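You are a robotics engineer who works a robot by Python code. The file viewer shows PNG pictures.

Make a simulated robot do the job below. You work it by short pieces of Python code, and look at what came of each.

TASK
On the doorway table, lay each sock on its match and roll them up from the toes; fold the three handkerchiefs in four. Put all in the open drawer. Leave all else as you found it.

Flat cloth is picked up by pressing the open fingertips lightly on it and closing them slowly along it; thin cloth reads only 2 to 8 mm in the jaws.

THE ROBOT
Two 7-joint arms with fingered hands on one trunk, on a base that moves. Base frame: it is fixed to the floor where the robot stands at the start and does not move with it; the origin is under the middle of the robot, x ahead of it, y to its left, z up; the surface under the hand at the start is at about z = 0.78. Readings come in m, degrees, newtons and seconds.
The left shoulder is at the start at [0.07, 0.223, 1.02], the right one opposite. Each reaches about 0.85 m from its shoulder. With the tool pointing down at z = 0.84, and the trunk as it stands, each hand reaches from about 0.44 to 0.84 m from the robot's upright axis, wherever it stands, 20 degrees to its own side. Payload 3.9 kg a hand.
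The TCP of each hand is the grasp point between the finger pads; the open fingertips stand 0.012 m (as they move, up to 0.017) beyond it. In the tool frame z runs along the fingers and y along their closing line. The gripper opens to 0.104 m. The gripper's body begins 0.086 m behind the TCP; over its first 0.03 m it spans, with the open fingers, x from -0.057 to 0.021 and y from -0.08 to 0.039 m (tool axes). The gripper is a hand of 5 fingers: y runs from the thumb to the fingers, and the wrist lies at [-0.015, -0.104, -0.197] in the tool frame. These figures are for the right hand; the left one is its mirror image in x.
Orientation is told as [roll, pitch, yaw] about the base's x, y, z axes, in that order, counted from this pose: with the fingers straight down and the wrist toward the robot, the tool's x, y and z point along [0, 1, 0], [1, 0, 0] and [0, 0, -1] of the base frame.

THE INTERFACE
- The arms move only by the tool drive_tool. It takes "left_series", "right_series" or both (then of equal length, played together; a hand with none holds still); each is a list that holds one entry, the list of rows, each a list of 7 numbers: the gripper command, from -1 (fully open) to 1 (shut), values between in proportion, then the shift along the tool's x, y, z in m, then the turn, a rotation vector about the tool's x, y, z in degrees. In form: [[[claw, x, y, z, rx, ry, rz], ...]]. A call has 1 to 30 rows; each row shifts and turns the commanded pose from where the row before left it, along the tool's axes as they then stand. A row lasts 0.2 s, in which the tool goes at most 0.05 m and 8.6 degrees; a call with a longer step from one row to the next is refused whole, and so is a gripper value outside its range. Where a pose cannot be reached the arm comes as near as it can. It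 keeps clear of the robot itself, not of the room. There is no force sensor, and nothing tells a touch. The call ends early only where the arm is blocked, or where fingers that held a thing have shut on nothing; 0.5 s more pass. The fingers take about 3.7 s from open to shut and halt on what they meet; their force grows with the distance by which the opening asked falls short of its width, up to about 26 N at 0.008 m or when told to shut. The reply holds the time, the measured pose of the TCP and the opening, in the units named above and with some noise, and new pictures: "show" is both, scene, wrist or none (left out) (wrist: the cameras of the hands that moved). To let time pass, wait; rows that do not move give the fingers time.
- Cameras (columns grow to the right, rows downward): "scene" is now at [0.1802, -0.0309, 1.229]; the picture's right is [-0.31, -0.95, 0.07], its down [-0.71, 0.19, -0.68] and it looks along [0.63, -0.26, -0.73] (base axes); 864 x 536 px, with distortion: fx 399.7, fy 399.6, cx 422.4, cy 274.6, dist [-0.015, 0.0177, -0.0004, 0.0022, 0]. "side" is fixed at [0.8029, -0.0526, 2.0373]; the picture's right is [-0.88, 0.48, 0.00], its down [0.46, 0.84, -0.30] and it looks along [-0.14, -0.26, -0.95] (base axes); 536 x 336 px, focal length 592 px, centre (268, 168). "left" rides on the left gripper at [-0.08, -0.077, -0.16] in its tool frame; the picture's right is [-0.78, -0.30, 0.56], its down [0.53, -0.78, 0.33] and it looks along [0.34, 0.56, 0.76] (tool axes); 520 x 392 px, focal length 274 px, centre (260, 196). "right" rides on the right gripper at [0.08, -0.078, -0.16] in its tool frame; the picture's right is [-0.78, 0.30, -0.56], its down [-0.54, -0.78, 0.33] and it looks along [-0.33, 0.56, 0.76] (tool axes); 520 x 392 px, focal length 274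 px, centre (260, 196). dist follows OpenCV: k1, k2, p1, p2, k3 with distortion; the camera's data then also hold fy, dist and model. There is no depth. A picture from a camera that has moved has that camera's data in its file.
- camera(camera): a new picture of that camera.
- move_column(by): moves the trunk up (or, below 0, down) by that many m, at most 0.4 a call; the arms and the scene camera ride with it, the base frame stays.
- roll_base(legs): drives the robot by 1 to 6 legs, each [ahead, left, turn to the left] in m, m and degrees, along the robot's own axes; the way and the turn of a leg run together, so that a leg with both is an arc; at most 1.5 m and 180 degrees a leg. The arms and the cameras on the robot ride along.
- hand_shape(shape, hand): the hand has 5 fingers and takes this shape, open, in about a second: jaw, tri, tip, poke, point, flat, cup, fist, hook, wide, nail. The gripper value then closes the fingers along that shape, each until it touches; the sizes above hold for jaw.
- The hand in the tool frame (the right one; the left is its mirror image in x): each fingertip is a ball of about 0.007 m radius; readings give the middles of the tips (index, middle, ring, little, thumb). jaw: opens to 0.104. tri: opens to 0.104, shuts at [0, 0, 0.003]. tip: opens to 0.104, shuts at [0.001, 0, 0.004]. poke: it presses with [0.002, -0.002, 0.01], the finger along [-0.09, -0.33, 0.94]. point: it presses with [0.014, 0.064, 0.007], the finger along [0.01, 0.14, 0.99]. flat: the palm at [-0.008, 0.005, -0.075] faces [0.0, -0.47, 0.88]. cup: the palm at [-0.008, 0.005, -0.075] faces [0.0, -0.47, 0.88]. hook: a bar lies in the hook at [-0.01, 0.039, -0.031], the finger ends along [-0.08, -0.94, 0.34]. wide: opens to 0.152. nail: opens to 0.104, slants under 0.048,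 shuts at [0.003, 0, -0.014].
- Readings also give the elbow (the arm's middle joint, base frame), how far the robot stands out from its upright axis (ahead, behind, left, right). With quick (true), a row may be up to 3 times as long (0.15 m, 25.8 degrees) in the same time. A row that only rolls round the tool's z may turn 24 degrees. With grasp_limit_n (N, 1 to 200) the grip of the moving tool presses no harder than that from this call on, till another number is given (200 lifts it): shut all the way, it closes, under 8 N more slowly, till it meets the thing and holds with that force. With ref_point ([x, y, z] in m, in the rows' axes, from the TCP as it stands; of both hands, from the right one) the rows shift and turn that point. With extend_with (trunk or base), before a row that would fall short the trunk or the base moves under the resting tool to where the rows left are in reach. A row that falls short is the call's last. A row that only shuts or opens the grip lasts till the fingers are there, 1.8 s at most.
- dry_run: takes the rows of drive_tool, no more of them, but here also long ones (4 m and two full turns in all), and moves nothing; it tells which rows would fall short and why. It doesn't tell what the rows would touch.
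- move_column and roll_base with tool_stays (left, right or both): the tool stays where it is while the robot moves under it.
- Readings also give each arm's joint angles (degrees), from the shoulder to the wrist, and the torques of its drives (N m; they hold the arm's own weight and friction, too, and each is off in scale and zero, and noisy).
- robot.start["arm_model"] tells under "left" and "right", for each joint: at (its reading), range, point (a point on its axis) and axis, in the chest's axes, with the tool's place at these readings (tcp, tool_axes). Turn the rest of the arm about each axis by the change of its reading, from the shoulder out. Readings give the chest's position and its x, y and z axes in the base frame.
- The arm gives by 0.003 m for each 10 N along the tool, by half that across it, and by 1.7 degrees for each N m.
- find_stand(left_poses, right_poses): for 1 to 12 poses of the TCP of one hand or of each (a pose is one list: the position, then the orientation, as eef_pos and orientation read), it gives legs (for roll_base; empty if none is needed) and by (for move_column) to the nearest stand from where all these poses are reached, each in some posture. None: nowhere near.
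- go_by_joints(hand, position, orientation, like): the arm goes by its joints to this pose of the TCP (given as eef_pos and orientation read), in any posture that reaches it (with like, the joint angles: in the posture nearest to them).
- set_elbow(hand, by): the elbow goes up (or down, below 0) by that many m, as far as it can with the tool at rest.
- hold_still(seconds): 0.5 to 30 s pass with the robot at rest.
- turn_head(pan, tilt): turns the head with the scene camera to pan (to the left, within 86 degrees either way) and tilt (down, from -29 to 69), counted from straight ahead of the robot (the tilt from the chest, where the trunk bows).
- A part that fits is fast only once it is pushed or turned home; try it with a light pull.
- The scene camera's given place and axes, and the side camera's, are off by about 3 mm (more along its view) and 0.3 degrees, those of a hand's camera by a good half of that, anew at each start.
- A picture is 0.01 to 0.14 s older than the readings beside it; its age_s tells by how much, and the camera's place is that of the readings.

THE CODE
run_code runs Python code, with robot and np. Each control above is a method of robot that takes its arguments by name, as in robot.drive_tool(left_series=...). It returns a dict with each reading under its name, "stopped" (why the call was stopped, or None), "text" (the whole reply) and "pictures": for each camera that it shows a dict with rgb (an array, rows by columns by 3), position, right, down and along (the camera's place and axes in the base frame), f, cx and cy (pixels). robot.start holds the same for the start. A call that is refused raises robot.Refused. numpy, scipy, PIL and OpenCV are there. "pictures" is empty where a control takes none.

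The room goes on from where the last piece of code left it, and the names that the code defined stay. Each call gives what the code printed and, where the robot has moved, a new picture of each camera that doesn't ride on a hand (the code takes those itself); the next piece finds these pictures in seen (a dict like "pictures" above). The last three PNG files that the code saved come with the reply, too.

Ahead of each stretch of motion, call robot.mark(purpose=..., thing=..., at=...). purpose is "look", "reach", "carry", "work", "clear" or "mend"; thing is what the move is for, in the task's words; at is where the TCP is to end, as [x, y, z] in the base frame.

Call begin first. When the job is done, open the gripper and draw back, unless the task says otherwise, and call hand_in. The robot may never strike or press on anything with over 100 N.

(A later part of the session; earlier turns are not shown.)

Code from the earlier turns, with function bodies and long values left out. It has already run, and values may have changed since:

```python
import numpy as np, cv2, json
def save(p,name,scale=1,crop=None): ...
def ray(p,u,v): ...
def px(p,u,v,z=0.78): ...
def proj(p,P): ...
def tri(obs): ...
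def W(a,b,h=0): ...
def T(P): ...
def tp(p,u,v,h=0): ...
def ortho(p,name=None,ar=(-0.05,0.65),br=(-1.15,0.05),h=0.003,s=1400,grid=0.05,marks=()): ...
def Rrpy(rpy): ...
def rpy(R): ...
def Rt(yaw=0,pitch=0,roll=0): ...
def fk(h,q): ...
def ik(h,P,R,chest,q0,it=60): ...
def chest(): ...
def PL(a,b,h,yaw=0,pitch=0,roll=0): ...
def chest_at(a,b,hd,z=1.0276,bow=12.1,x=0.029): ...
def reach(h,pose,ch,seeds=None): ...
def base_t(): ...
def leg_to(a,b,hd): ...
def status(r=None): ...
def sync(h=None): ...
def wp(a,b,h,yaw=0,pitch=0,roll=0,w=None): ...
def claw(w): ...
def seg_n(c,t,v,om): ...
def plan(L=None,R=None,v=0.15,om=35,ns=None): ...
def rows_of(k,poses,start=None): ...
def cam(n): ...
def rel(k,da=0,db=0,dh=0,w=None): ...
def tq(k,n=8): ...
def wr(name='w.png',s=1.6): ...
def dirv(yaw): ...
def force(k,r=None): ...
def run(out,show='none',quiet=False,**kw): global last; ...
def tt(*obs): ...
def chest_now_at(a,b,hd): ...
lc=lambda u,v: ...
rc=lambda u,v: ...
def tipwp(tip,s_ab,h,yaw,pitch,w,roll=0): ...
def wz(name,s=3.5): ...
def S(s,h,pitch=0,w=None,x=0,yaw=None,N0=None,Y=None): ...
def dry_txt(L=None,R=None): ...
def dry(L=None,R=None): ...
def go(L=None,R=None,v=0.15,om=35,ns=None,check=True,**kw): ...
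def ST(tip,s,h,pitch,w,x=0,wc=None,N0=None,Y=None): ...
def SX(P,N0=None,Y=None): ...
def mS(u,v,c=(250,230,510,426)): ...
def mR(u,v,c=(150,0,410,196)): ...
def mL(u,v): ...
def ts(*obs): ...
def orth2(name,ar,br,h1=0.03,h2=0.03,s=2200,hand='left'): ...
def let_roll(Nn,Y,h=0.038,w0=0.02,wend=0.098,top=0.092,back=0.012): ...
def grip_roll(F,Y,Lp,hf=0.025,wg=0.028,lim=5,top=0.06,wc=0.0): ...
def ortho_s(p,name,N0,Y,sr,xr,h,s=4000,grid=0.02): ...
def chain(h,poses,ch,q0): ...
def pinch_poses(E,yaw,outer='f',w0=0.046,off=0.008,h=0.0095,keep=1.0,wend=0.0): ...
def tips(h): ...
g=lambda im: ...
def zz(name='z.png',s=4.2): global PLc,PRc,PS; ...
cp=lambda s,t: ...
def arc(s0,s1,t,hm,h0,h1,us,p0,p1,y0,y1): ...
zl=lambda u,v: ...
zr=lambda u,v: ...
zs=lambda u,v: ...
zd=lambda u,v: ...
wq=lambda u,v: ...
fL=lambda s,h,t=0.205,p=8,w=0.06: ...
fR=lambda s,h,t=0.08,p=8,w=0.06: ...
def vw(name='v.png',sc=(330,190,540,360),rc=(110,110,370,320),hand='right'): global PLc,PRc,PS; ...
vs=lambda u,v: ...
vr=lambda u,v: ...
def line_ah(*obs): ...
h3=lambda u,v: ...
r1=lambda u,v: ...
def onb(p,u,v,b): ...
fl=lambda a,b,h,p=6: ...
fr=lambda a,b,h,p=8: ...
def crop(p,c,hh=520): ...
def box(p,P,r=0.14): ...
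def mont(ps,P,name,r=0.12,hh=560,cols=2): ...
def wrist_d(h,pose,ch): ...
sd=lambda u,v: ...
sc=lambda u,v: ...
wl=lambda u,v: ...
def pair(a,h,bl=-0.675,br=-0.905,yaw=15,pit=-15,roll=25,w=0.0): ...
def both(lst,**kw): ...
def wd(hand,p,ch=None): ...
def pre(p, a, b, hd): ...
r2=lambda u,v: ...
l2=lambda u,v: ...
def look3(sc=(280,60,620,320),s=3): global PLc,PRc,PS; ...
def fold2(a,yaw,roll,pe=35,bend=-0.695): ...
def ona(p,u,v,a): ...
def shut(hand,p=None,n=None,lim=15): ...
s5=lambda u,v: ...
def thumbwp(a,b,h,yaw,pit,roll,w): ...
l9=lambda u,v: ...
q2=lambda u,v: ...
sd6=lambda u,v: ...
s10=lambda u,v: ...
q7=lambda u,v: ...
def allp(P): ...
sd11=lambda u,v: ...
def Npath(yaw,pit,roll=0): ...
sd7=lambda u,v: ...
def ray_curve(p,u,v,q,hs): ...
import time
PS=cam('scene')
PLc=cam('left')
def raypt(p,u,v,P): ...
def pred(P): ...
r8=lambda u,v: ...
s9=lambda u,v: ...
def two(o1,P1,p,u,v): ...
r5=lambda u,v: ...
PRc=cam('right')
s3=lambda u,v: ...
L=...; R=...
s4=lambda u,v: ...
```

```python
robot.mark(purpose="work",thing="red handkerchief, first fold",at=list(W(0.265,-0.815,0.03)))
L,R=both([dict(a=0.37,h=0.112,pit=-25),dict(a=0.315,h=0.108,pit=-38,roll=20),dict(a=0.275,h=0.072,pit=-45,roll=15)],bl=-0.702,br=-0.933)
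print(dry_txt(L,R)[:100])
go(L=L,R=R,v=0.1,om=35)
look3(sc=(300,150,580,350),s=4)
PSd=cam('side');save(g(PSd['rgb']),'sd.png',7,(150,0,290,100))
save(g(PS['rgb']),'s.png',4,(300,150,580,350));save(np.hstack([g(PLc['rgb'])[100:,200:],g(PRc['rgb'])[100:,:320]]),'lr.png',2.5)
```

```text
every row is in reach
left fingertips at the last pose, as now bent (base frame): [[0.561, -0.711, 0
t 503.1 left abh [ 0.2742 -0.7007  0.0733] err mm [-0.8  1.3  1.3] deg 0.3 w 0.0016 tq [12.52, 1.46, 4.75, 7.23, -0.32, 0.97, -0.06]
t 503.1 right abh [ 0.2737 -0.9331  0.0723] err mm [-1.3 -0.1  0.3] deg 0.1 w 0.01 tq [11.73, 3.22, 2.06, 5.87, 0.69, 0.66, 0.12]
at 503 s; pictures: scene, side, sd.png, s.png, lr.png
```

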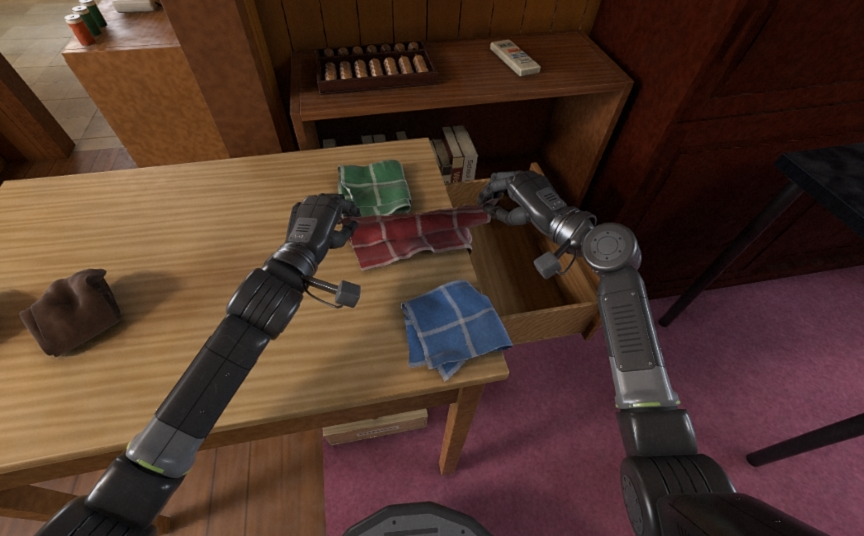

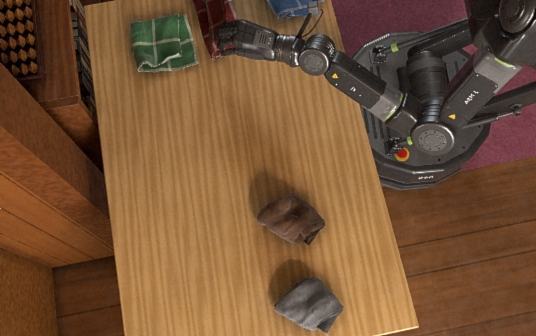

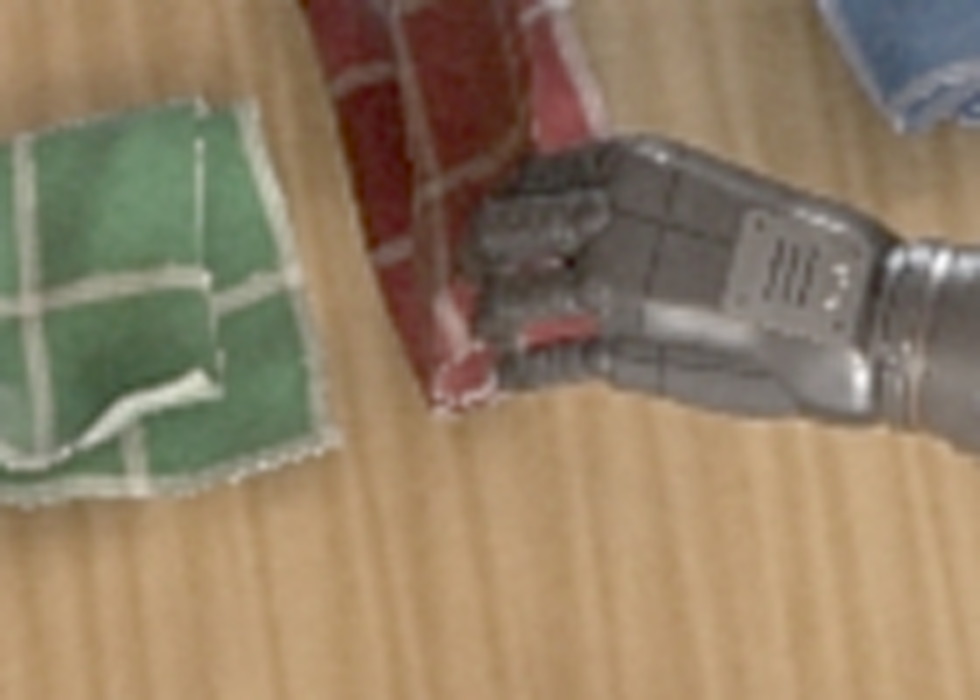

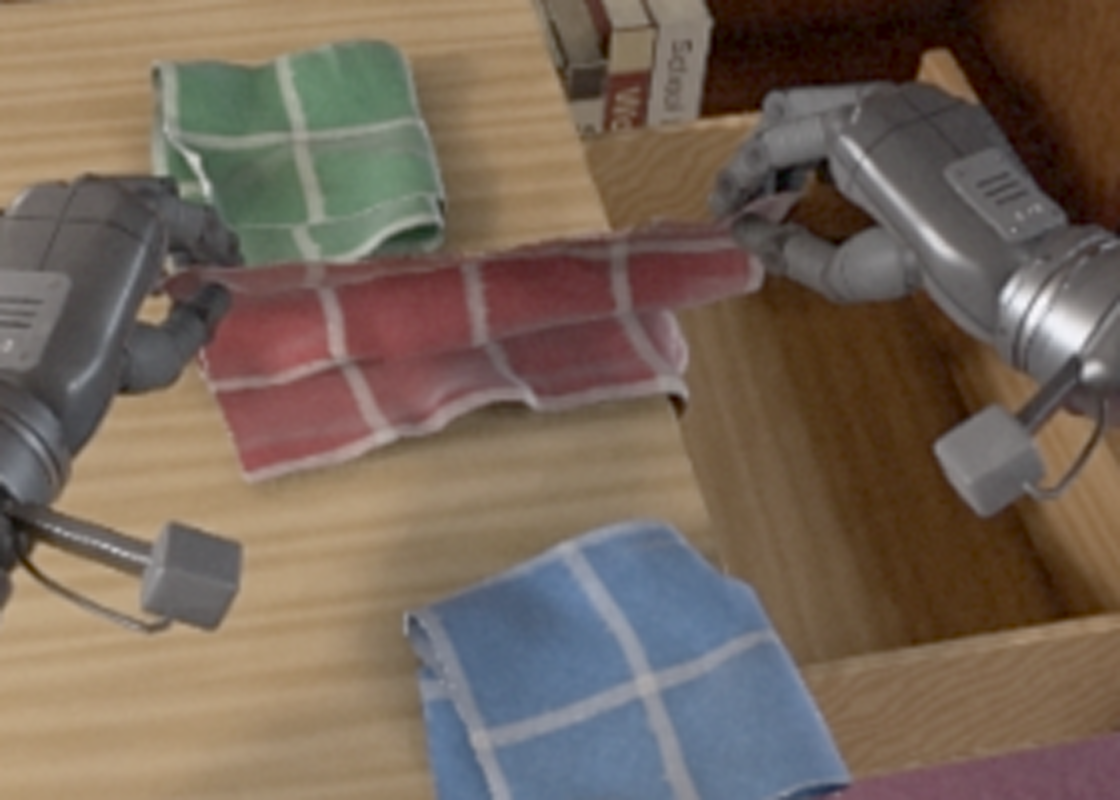

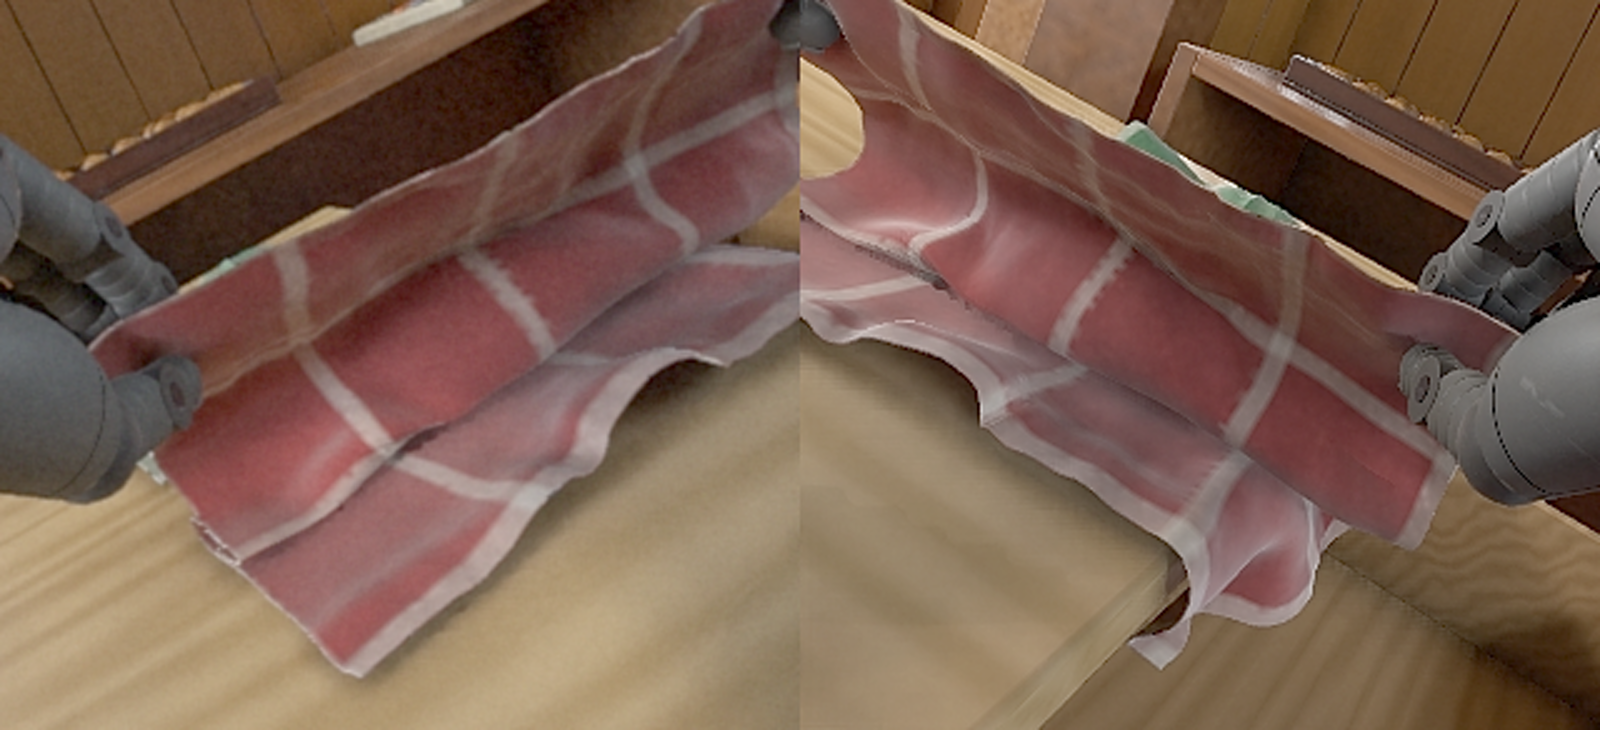

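```python
robot.mark(purpose="mend",thing="red handkerchief, lift to lay it the other way",at=list(W(0.33,-0.81,0.27)))
L,R=both([dict(a=0.305,h=0.16,pit=-25,roll=22),dict(a=0.33,h=0.275,pit=0)],bl=-0.690,br=-0.921)
L2,R2=both([dict(a=0.32,h=0.235,pit=5),dict(a=0.24,h=0.2,pit=5),dict(a=0.175,h=0.13,pit=10),dict(a=0.22,h=0.1,pit=25),dict(a=0.285,h=0.03,pit=40,roll=15)],bl=-0.690,br=-0.921)
print(dry_txt(L+L2,R+R2)[:500])
go(L=L,R=R,v=0.12,om=35)
time.sleep(2)
look3(sc=(280,30,580,330),s=3.5)
save(g(PS['rgb']),'s.png',3.5,(280,30,580,330))
```

```text
right hand would fall short: row 7 (row 7: the arm is stretched; short by 0.025 m and 5.0 degrees; the last pose is in reach with the trunk moved by -0.2 m; with extend_with the robot looks for a place from which the rows are in reach)
left fingertips at the last pose, as now bent (base frame): [[0.572, -0.701, 0.803], [0.576, -0.685, 0.802], [0.582, -0.669, 0.804], [0.597, -0.657, 0.809], [0.567, -0.691, 0.813]]
right fingertips at the last pose, as now bent (base frame): [[0.508, -0.906, 0.803
t 505.3 left abh [ 0.3282 -0.6889  0.2762] err mm [-1.8  1.1  1.2] deg 0.1 w 0.0012 tq [20.17, 0.34, 5.87, 4.96, -0.18, 0.78, -0.01]
t 505.3 right abh [ 0.3283 -0.9207  0.2757] err mm [-1.7  0.3  0.7] deg 0.3 w 0.01 tq [18.69, 0.61, 2.81, 4.94, 0.39, 0.75, 0.07]
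at 507 s; pictures: scene, side, l.png, r.png, s.png
```

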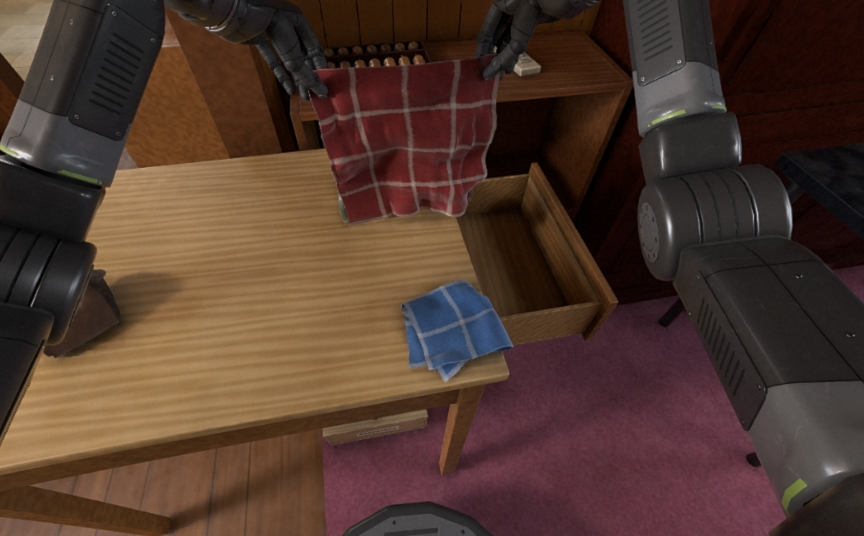

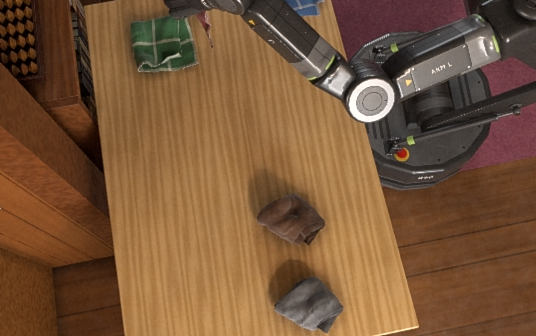

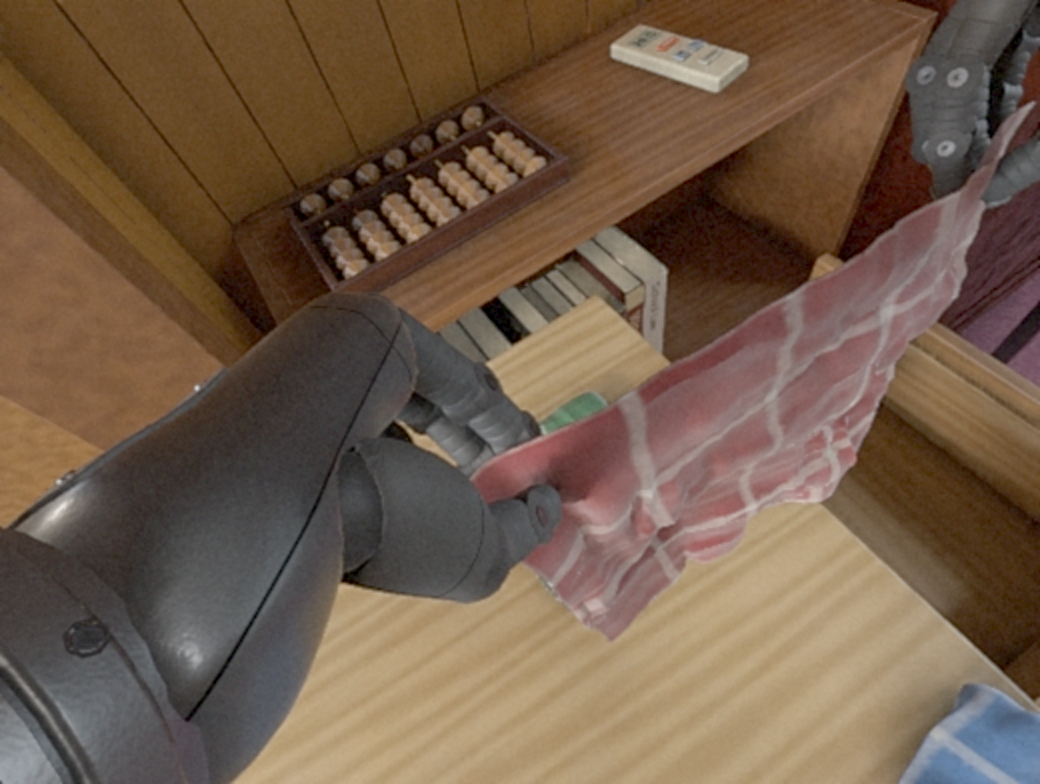

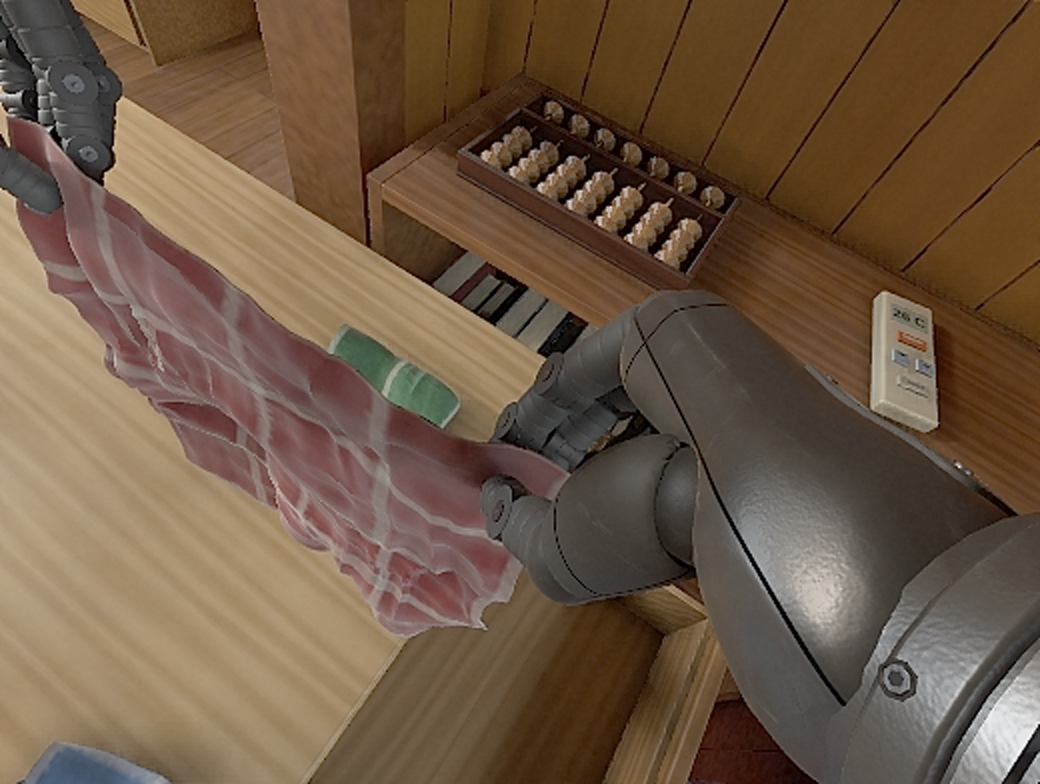

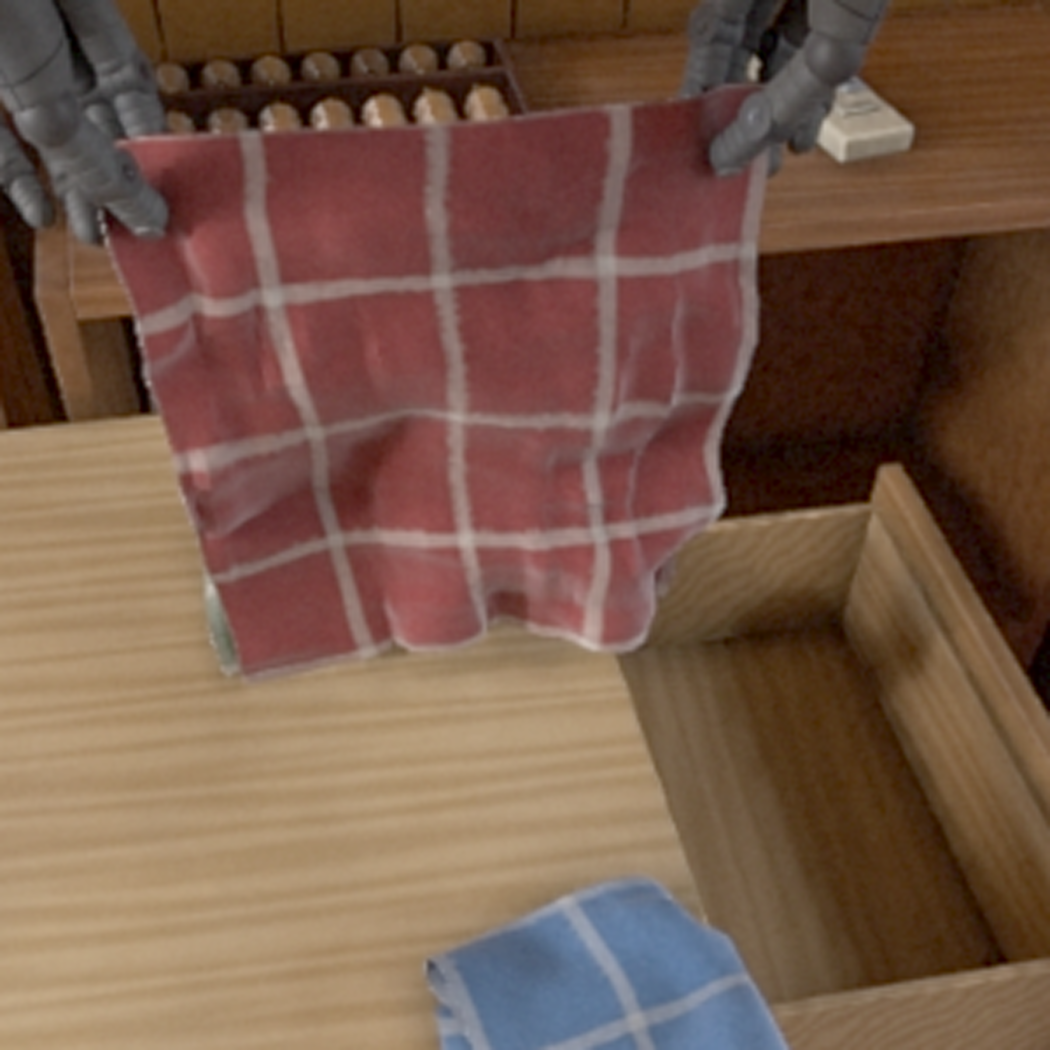

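```python
robot.mark(purpose="work",thing="red handkerchief, lay down and first fold",at=list(W(0.30,-0.805,0.03)))
last=robot.roll_base(legs=[leg_to(-0.268,-0.705,-4)],tool_stays='both'); sync()
print(base_t());status()
kw=dict(bl=-0.688,br=-0.919)
L,R=both([dict(a=0.345,h=0.243,pit=3),dict(a=0.278,h=0.206,pit=5),dict(a=0.21,h=0.152,pit=8)],**kw)
L2,R2=both([dict(a=0.185,h=0.118,pit=12),dict(a=0.235,h=0.1,pit=25),dict(a=0.30,h=0.03,pit=40,roll=15)],**kw)
print(dry_txt(L+L2,R+R2)[:500])
```

```text
[-0.26408584 -0.70546313 -4.3       ]
t 509.3 stopped None
left abh [ 0.3285 -0.688   0.277 ] rpy [-24.9  -0.1 -14.9] w 0.0012 q [74.1, 21.0, -36.3, 87.0, 57.4, -88.0, 41.7] tq [18.77, 0.13, 6.35, 3.86, -0.22, 0.93, -0.1]
right abh [ 0.3285 -0.9203  0.2762] rpy [24.8 -0.2 14.9] w 0.01 q [69.7, 18.1, -11.4, 76.1, 53.5, -100.3, 12.2] tq [17.01, 1.02, 2.81, 3.85, 0.24, 0.78, 0.0]
every row is in reach
left fingertips at the last pose, as now bent (base frame): [[0.589, -0.705, 0.802], [0.593, -0.689, 0.8], [0.599, -0.674, 0.803], [0.613, -0.661, 0.808], [0.584, -0.695, 0.811]]
right fingertips at the last pose, as now bent (base frame): [[0.524, -0.909, 0.802], [0.522, -0.927, 0.799], [0.517, -0.943, 0.8], [0.523, -0.961, 0.804], [0.517, -0.915, 0.812]]
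at 509 s; pictures: scene, side
```

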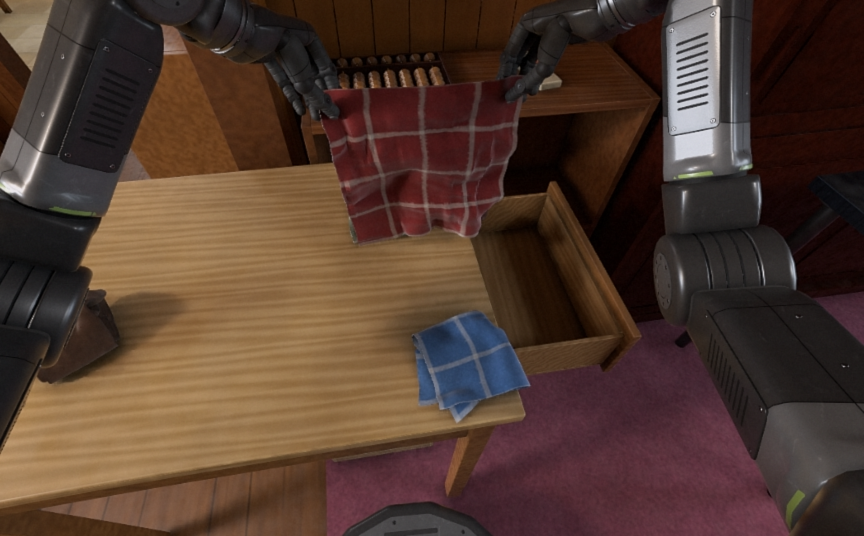

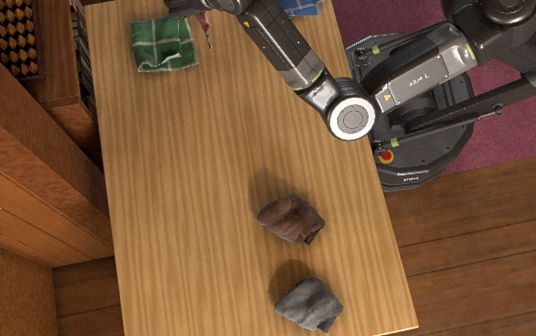

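```python
go(L=L,R=R,v=0.11,om=30)
look3(sc=(280,130,600,400),s=3.5)
PSd=cam('side');save(g(PSd['rgb']),'sd.png',7,(150,0,290,100))
save(g(PS['rgb']),'s.png',3.5,(280,130,600,400));save(np.hstack([g(PLc['rgb'])[100:,200:],g(PRc['rgb'])[100:,:320]]),'lr.png',2.5)
```

```text
t 512.5 left abh [ 0.2103 -0.6881  0.1519] err mm [ 0.3 -0.1 -0.1] deg 0.3 w 0.0012 tq [15.34, 0.92, 6.63, 3.98, -0.17, 0.7, -0.1]
t 512.5 right abh [ 0.2108 -0.9195  0.1514] err mm [ 0.8 -0.5 -0.6] deg 0.2 w 0.01 tq [13.12, 3.33, 4.24, 3.24, 0.31, 0.56, 0.01]
at 512 s; pictures: scene, side, sd.png, s.png, lr.png
```

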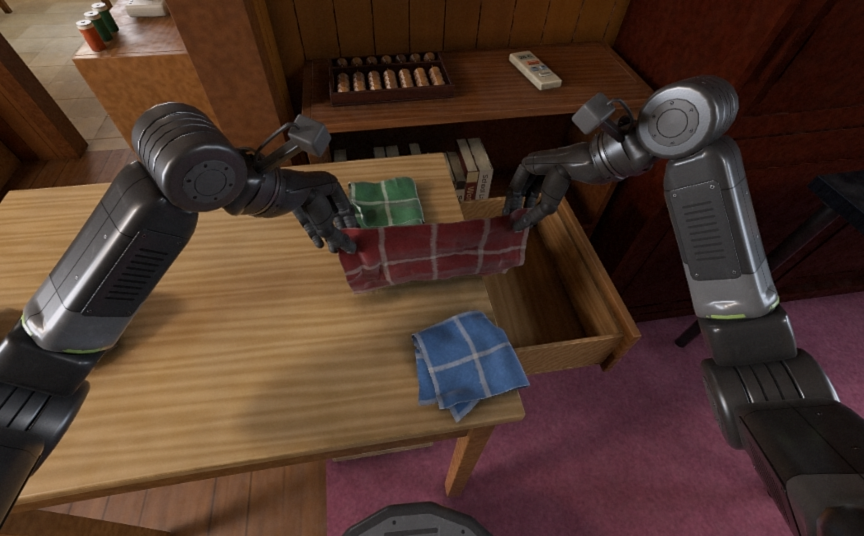

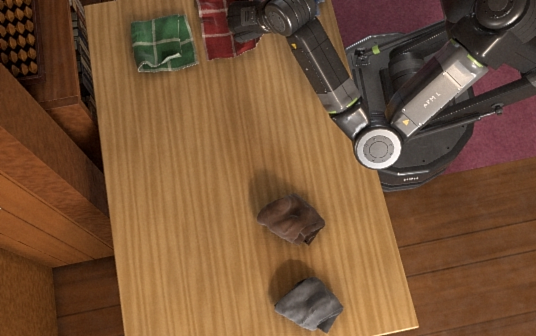

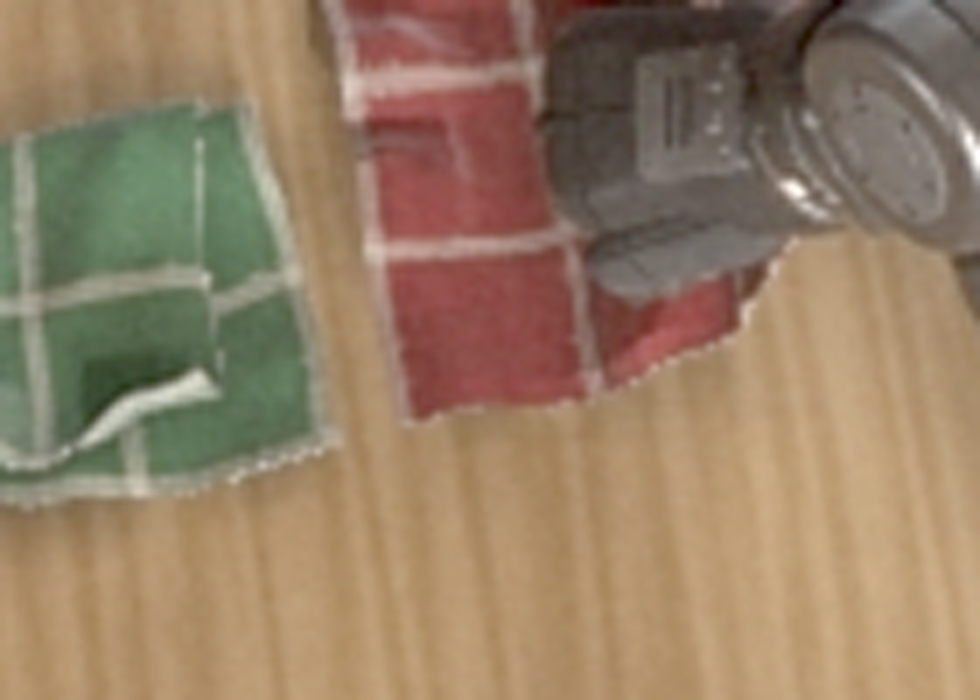

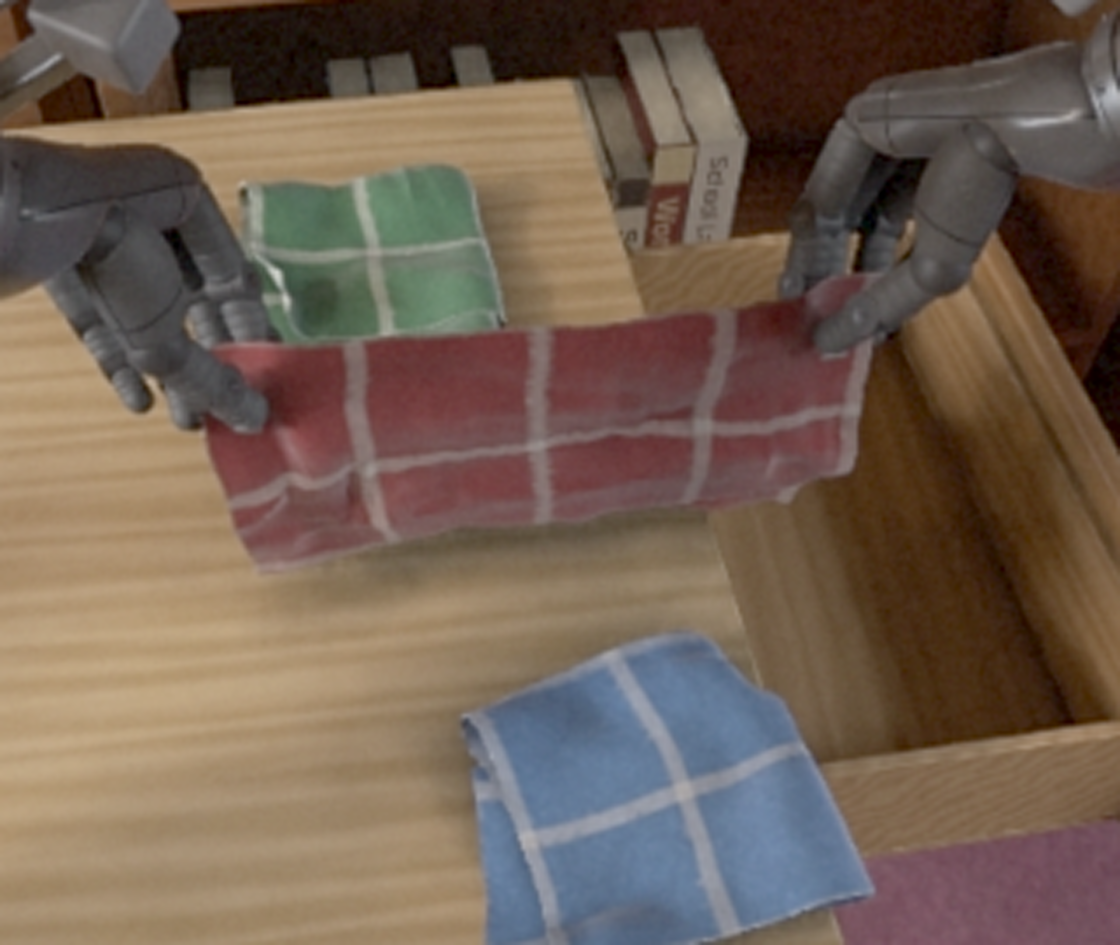

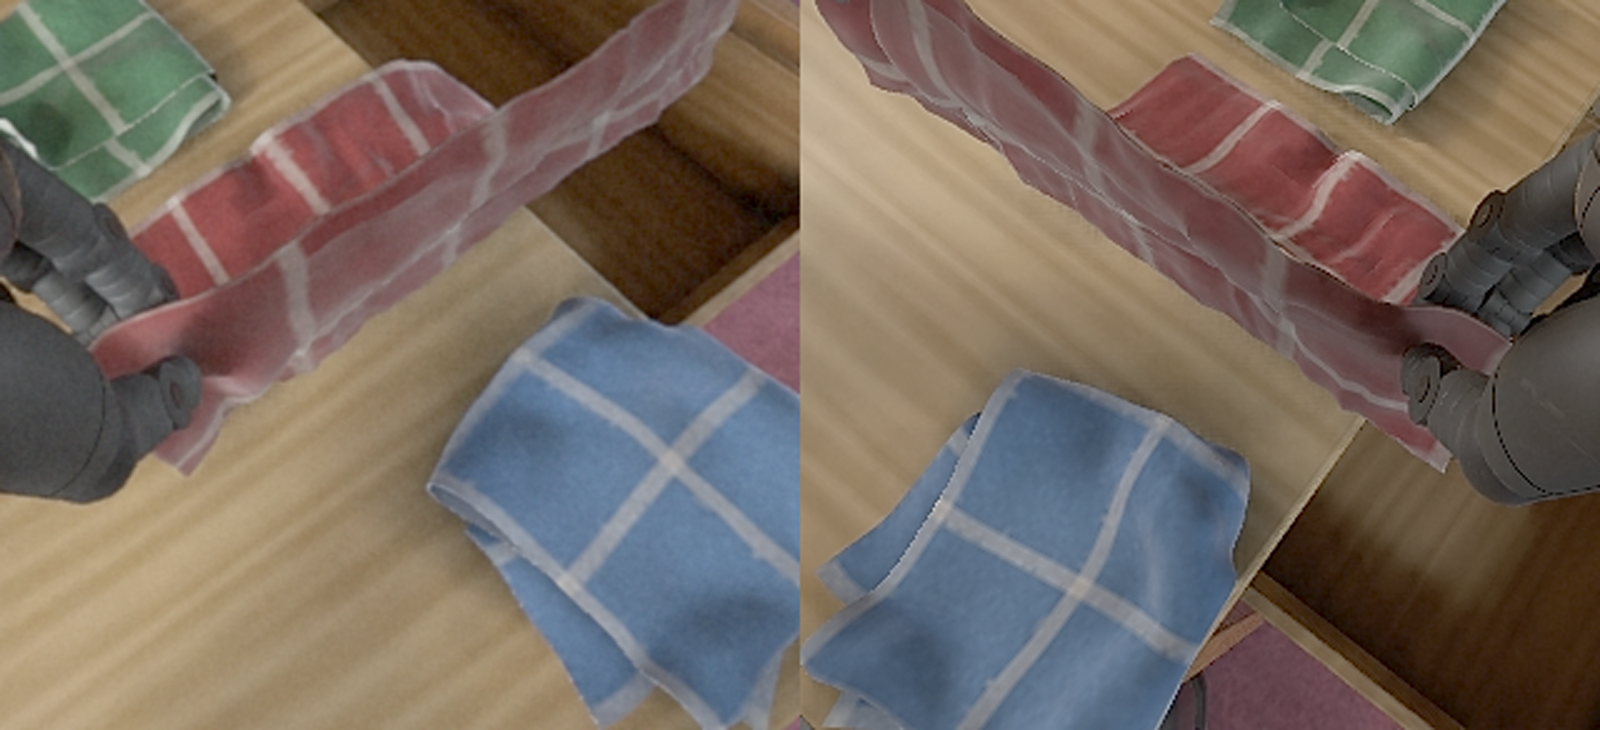

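```python
sd7=lambda u,v:(PSd,150+u/7,v/7)
lL=lambda u,v:(PLc,200+u/2.5,100+v/2.5);rR=lambda u,v:(PRc,(u-800)/2.5,100+v/2.5)
print('BL');tt(sd7(405,422),rR(1192,55))
print('b1');tt(sd7(368,250),lL(173,200),rR(1275,103))
print('b2');tt(sd7(348,90),lL(262,142),rR(1350,152))
print('b3');tt(lL(375,78),rR(1460,232))
print(tp(*sd7(595,398),0.004),tp(*sd7(738,328),0.03),tp(*lL(430,62),0.0),tp(*lL(495,108),0.0))
L,R=both([dict(a=0.192,h=0.12,pit=12),dict(a=0.228,h=0.103,pit=25,roll=22),dict(a=0.265,h=0.068,pit=36,roll=18)],bl=-0.692,br=-0.923)
print(dry_txt(L,R)[:100])
go(L=L,R=R,v=0.09,om=30)
look3(sc=(280,130,600,400),s=3.5)
PSd=cam('side');save(g(PSd['rgb']),'sd.png',7,(150,0,290,100))
save(g(PS['rgb']),'s.png',3.5,(280,130,600,400));save(np.hstack([g(PLc['rgb'])[40:332,200:],g(PRc['rgb'])[40:332,:320]]),'lr.png',2.5)
```

```text
BL
[ 3.23e-01 -6.87e-01 -4.00e-04] [1.4 1.4]
b1
[ 0.3239 -0.7508  0.0067] [1.4 1.3 0.7]
b2
[ 0.3196 -0.8077  0.016 ] [1.3 1.8 0.9]
b3
[ 0.3138 -0.8827  0.0184] [1.5 1.5]
[ 0.2575 -0.6803  0.004 ] [ 0.2075 -0.6825  0.03  ] [ 0.3097 -0.9254  0.    ] [ 0.2642 -0.9301  0.    ]
every row is in reach
left fingertips at the last pose, as now bent (base frame): [[0.554, -0.699, 0
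t 515.4 left abh [ 0.2662 -0.6921  0.0678] err mm [ 1.2 -0.1 -0.2] deg 0.1 w 0.0012 tq [18.47, 0.42, 6.11, 4.87, 0.06, 0.3, -0.1]
t 515.4 right abh [ 0.2656 -0.9233  0.0675] err mm [ 0.6 -0.3 -0.5] deg 0.3 w 0.0052 tq [16.39, 1.69, 4.78, 4.19, 0.26, 0.13, 0.06]
at 515 s; pictures: scene, side, sd.png, s.png, lr.png
```

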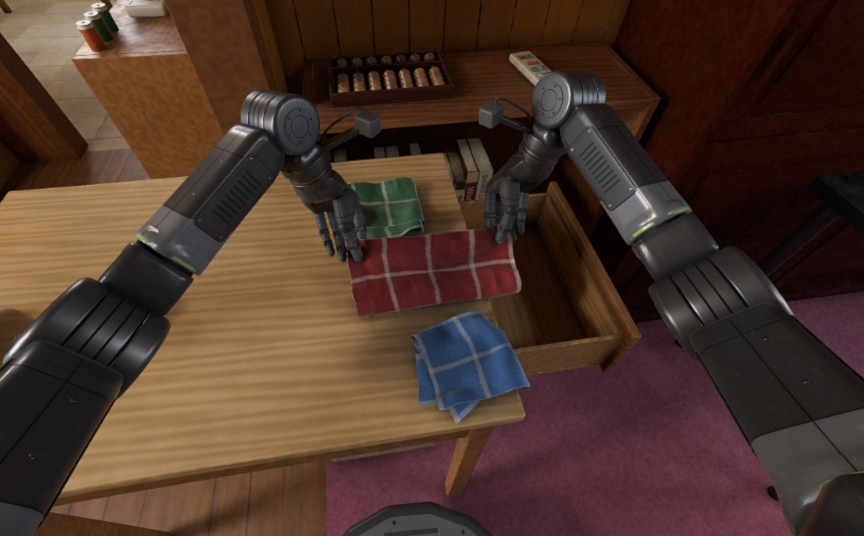

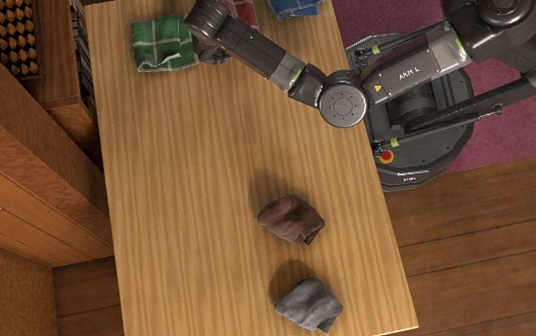

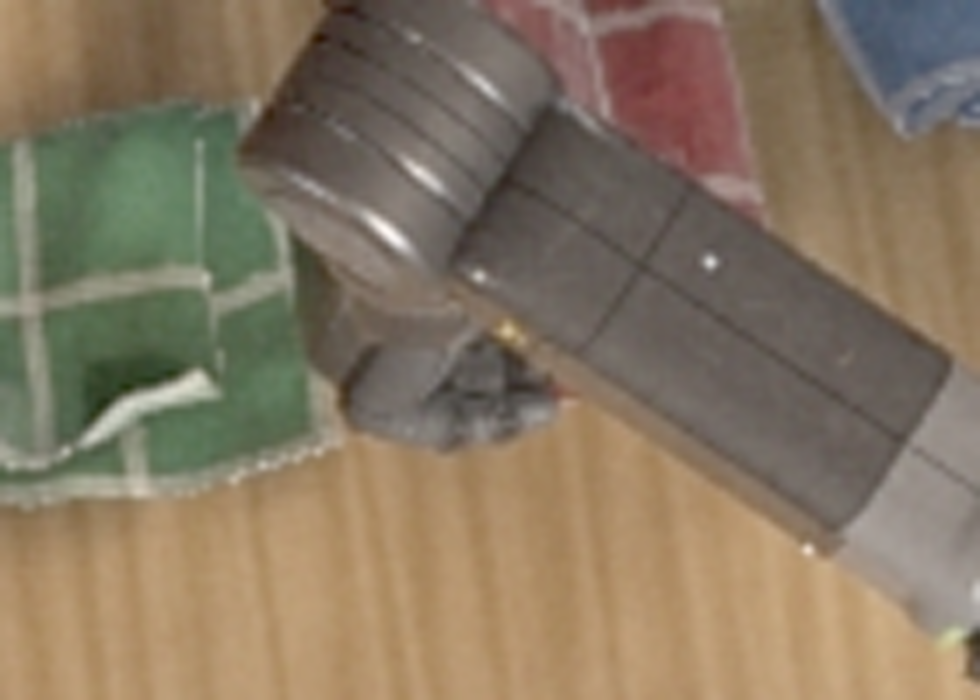

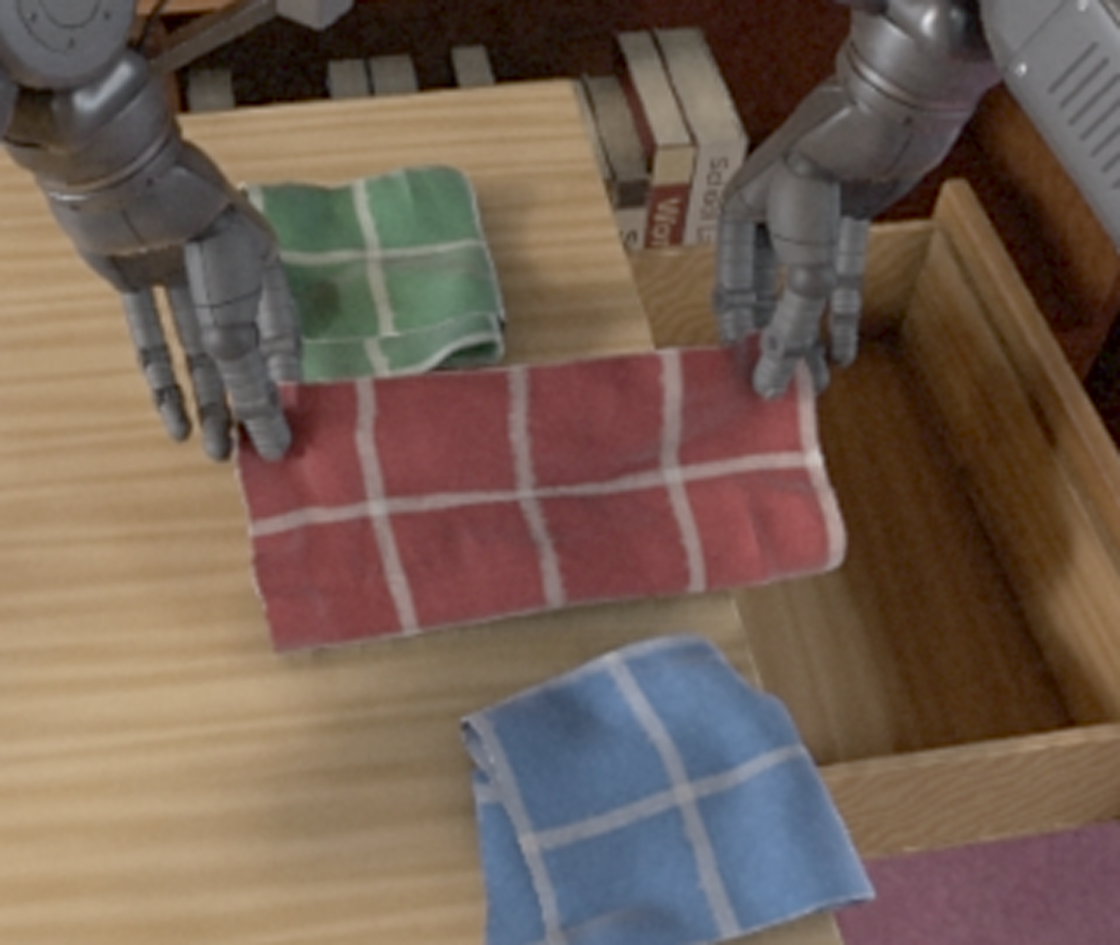

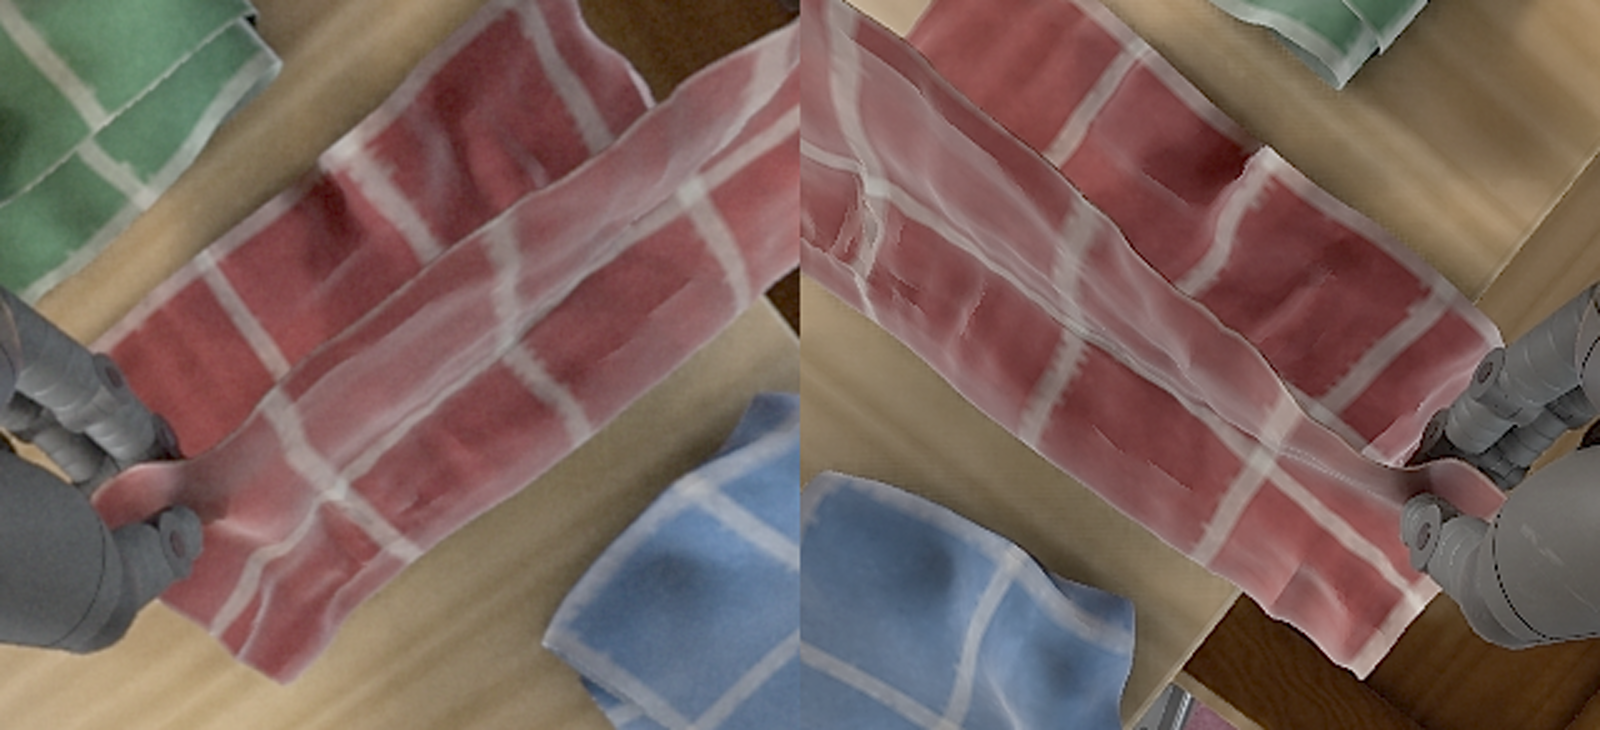

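```python
lL=lambda u,v:(PLc,200+u/2.5,40+v/2.5);rR=lambda u,v:(PRc,(u-800)/2.5,40+v/2.5)
s35=lambda u,v:(PS,280+u/3.5,130+v/3.5)
print('b1');tt(lL(203,255),rR(1140,45))
print('b2');tt(lL(335,150),rR(1265,150))
print('b3');tt(lL(520,-5),rR(1450,290))
print('x11');tt(lL(335,493),rR(872,185),s35(377,508))
print('x12');tt(lL(508,340),rR(1078,335),s35(525,492))
print('x13');tt(lL(688,190),rR(1268,455),s35(672,477))
print('fold');tt(lL(588,440),rR(1030,442),s35(555,603))
save(g(PLc['rgb']),'l.png',6,(370,0,520,130));save(g(PRc['rgb']),'r.png',6,(190,120,340,270))
print(tips('right'))
```

```text
b1
[ 0.3208 -0.7518  0.0115] [0.3 0.3]
b2
[ 0.3195 -0.8077  0.0176] [0.1 0.1]
b3
[ 0.3217 -0.8859  0.0154] [1.5 1.5]
x11
[ 0.2358 -0.7342  0.0438] [0.8 1.3 1.4]
x12
[ 0.2381 -0.8045  0.0395] [0.7 1.8 2.2]
x13
[ 0.2412 -0.8744  0.0351] [1.6 1.6 0.8]
fold
[ 0.1905 -0.8093  0.0189] [2.8 2.3 1.7]
[[ 0.27041409 -0.91494651  0.0605259 ]
 [ 0.27303896 -0.93171014  0.05641851]
 [ 0.27131054 -0.94798168  0.05708885]
 [ 0.2813636  -0.9644354   0.06214366]
 [ 0.26349747 -0.92255528  0.06935522]]
at 515 s; pictures: l.png, r.png
```

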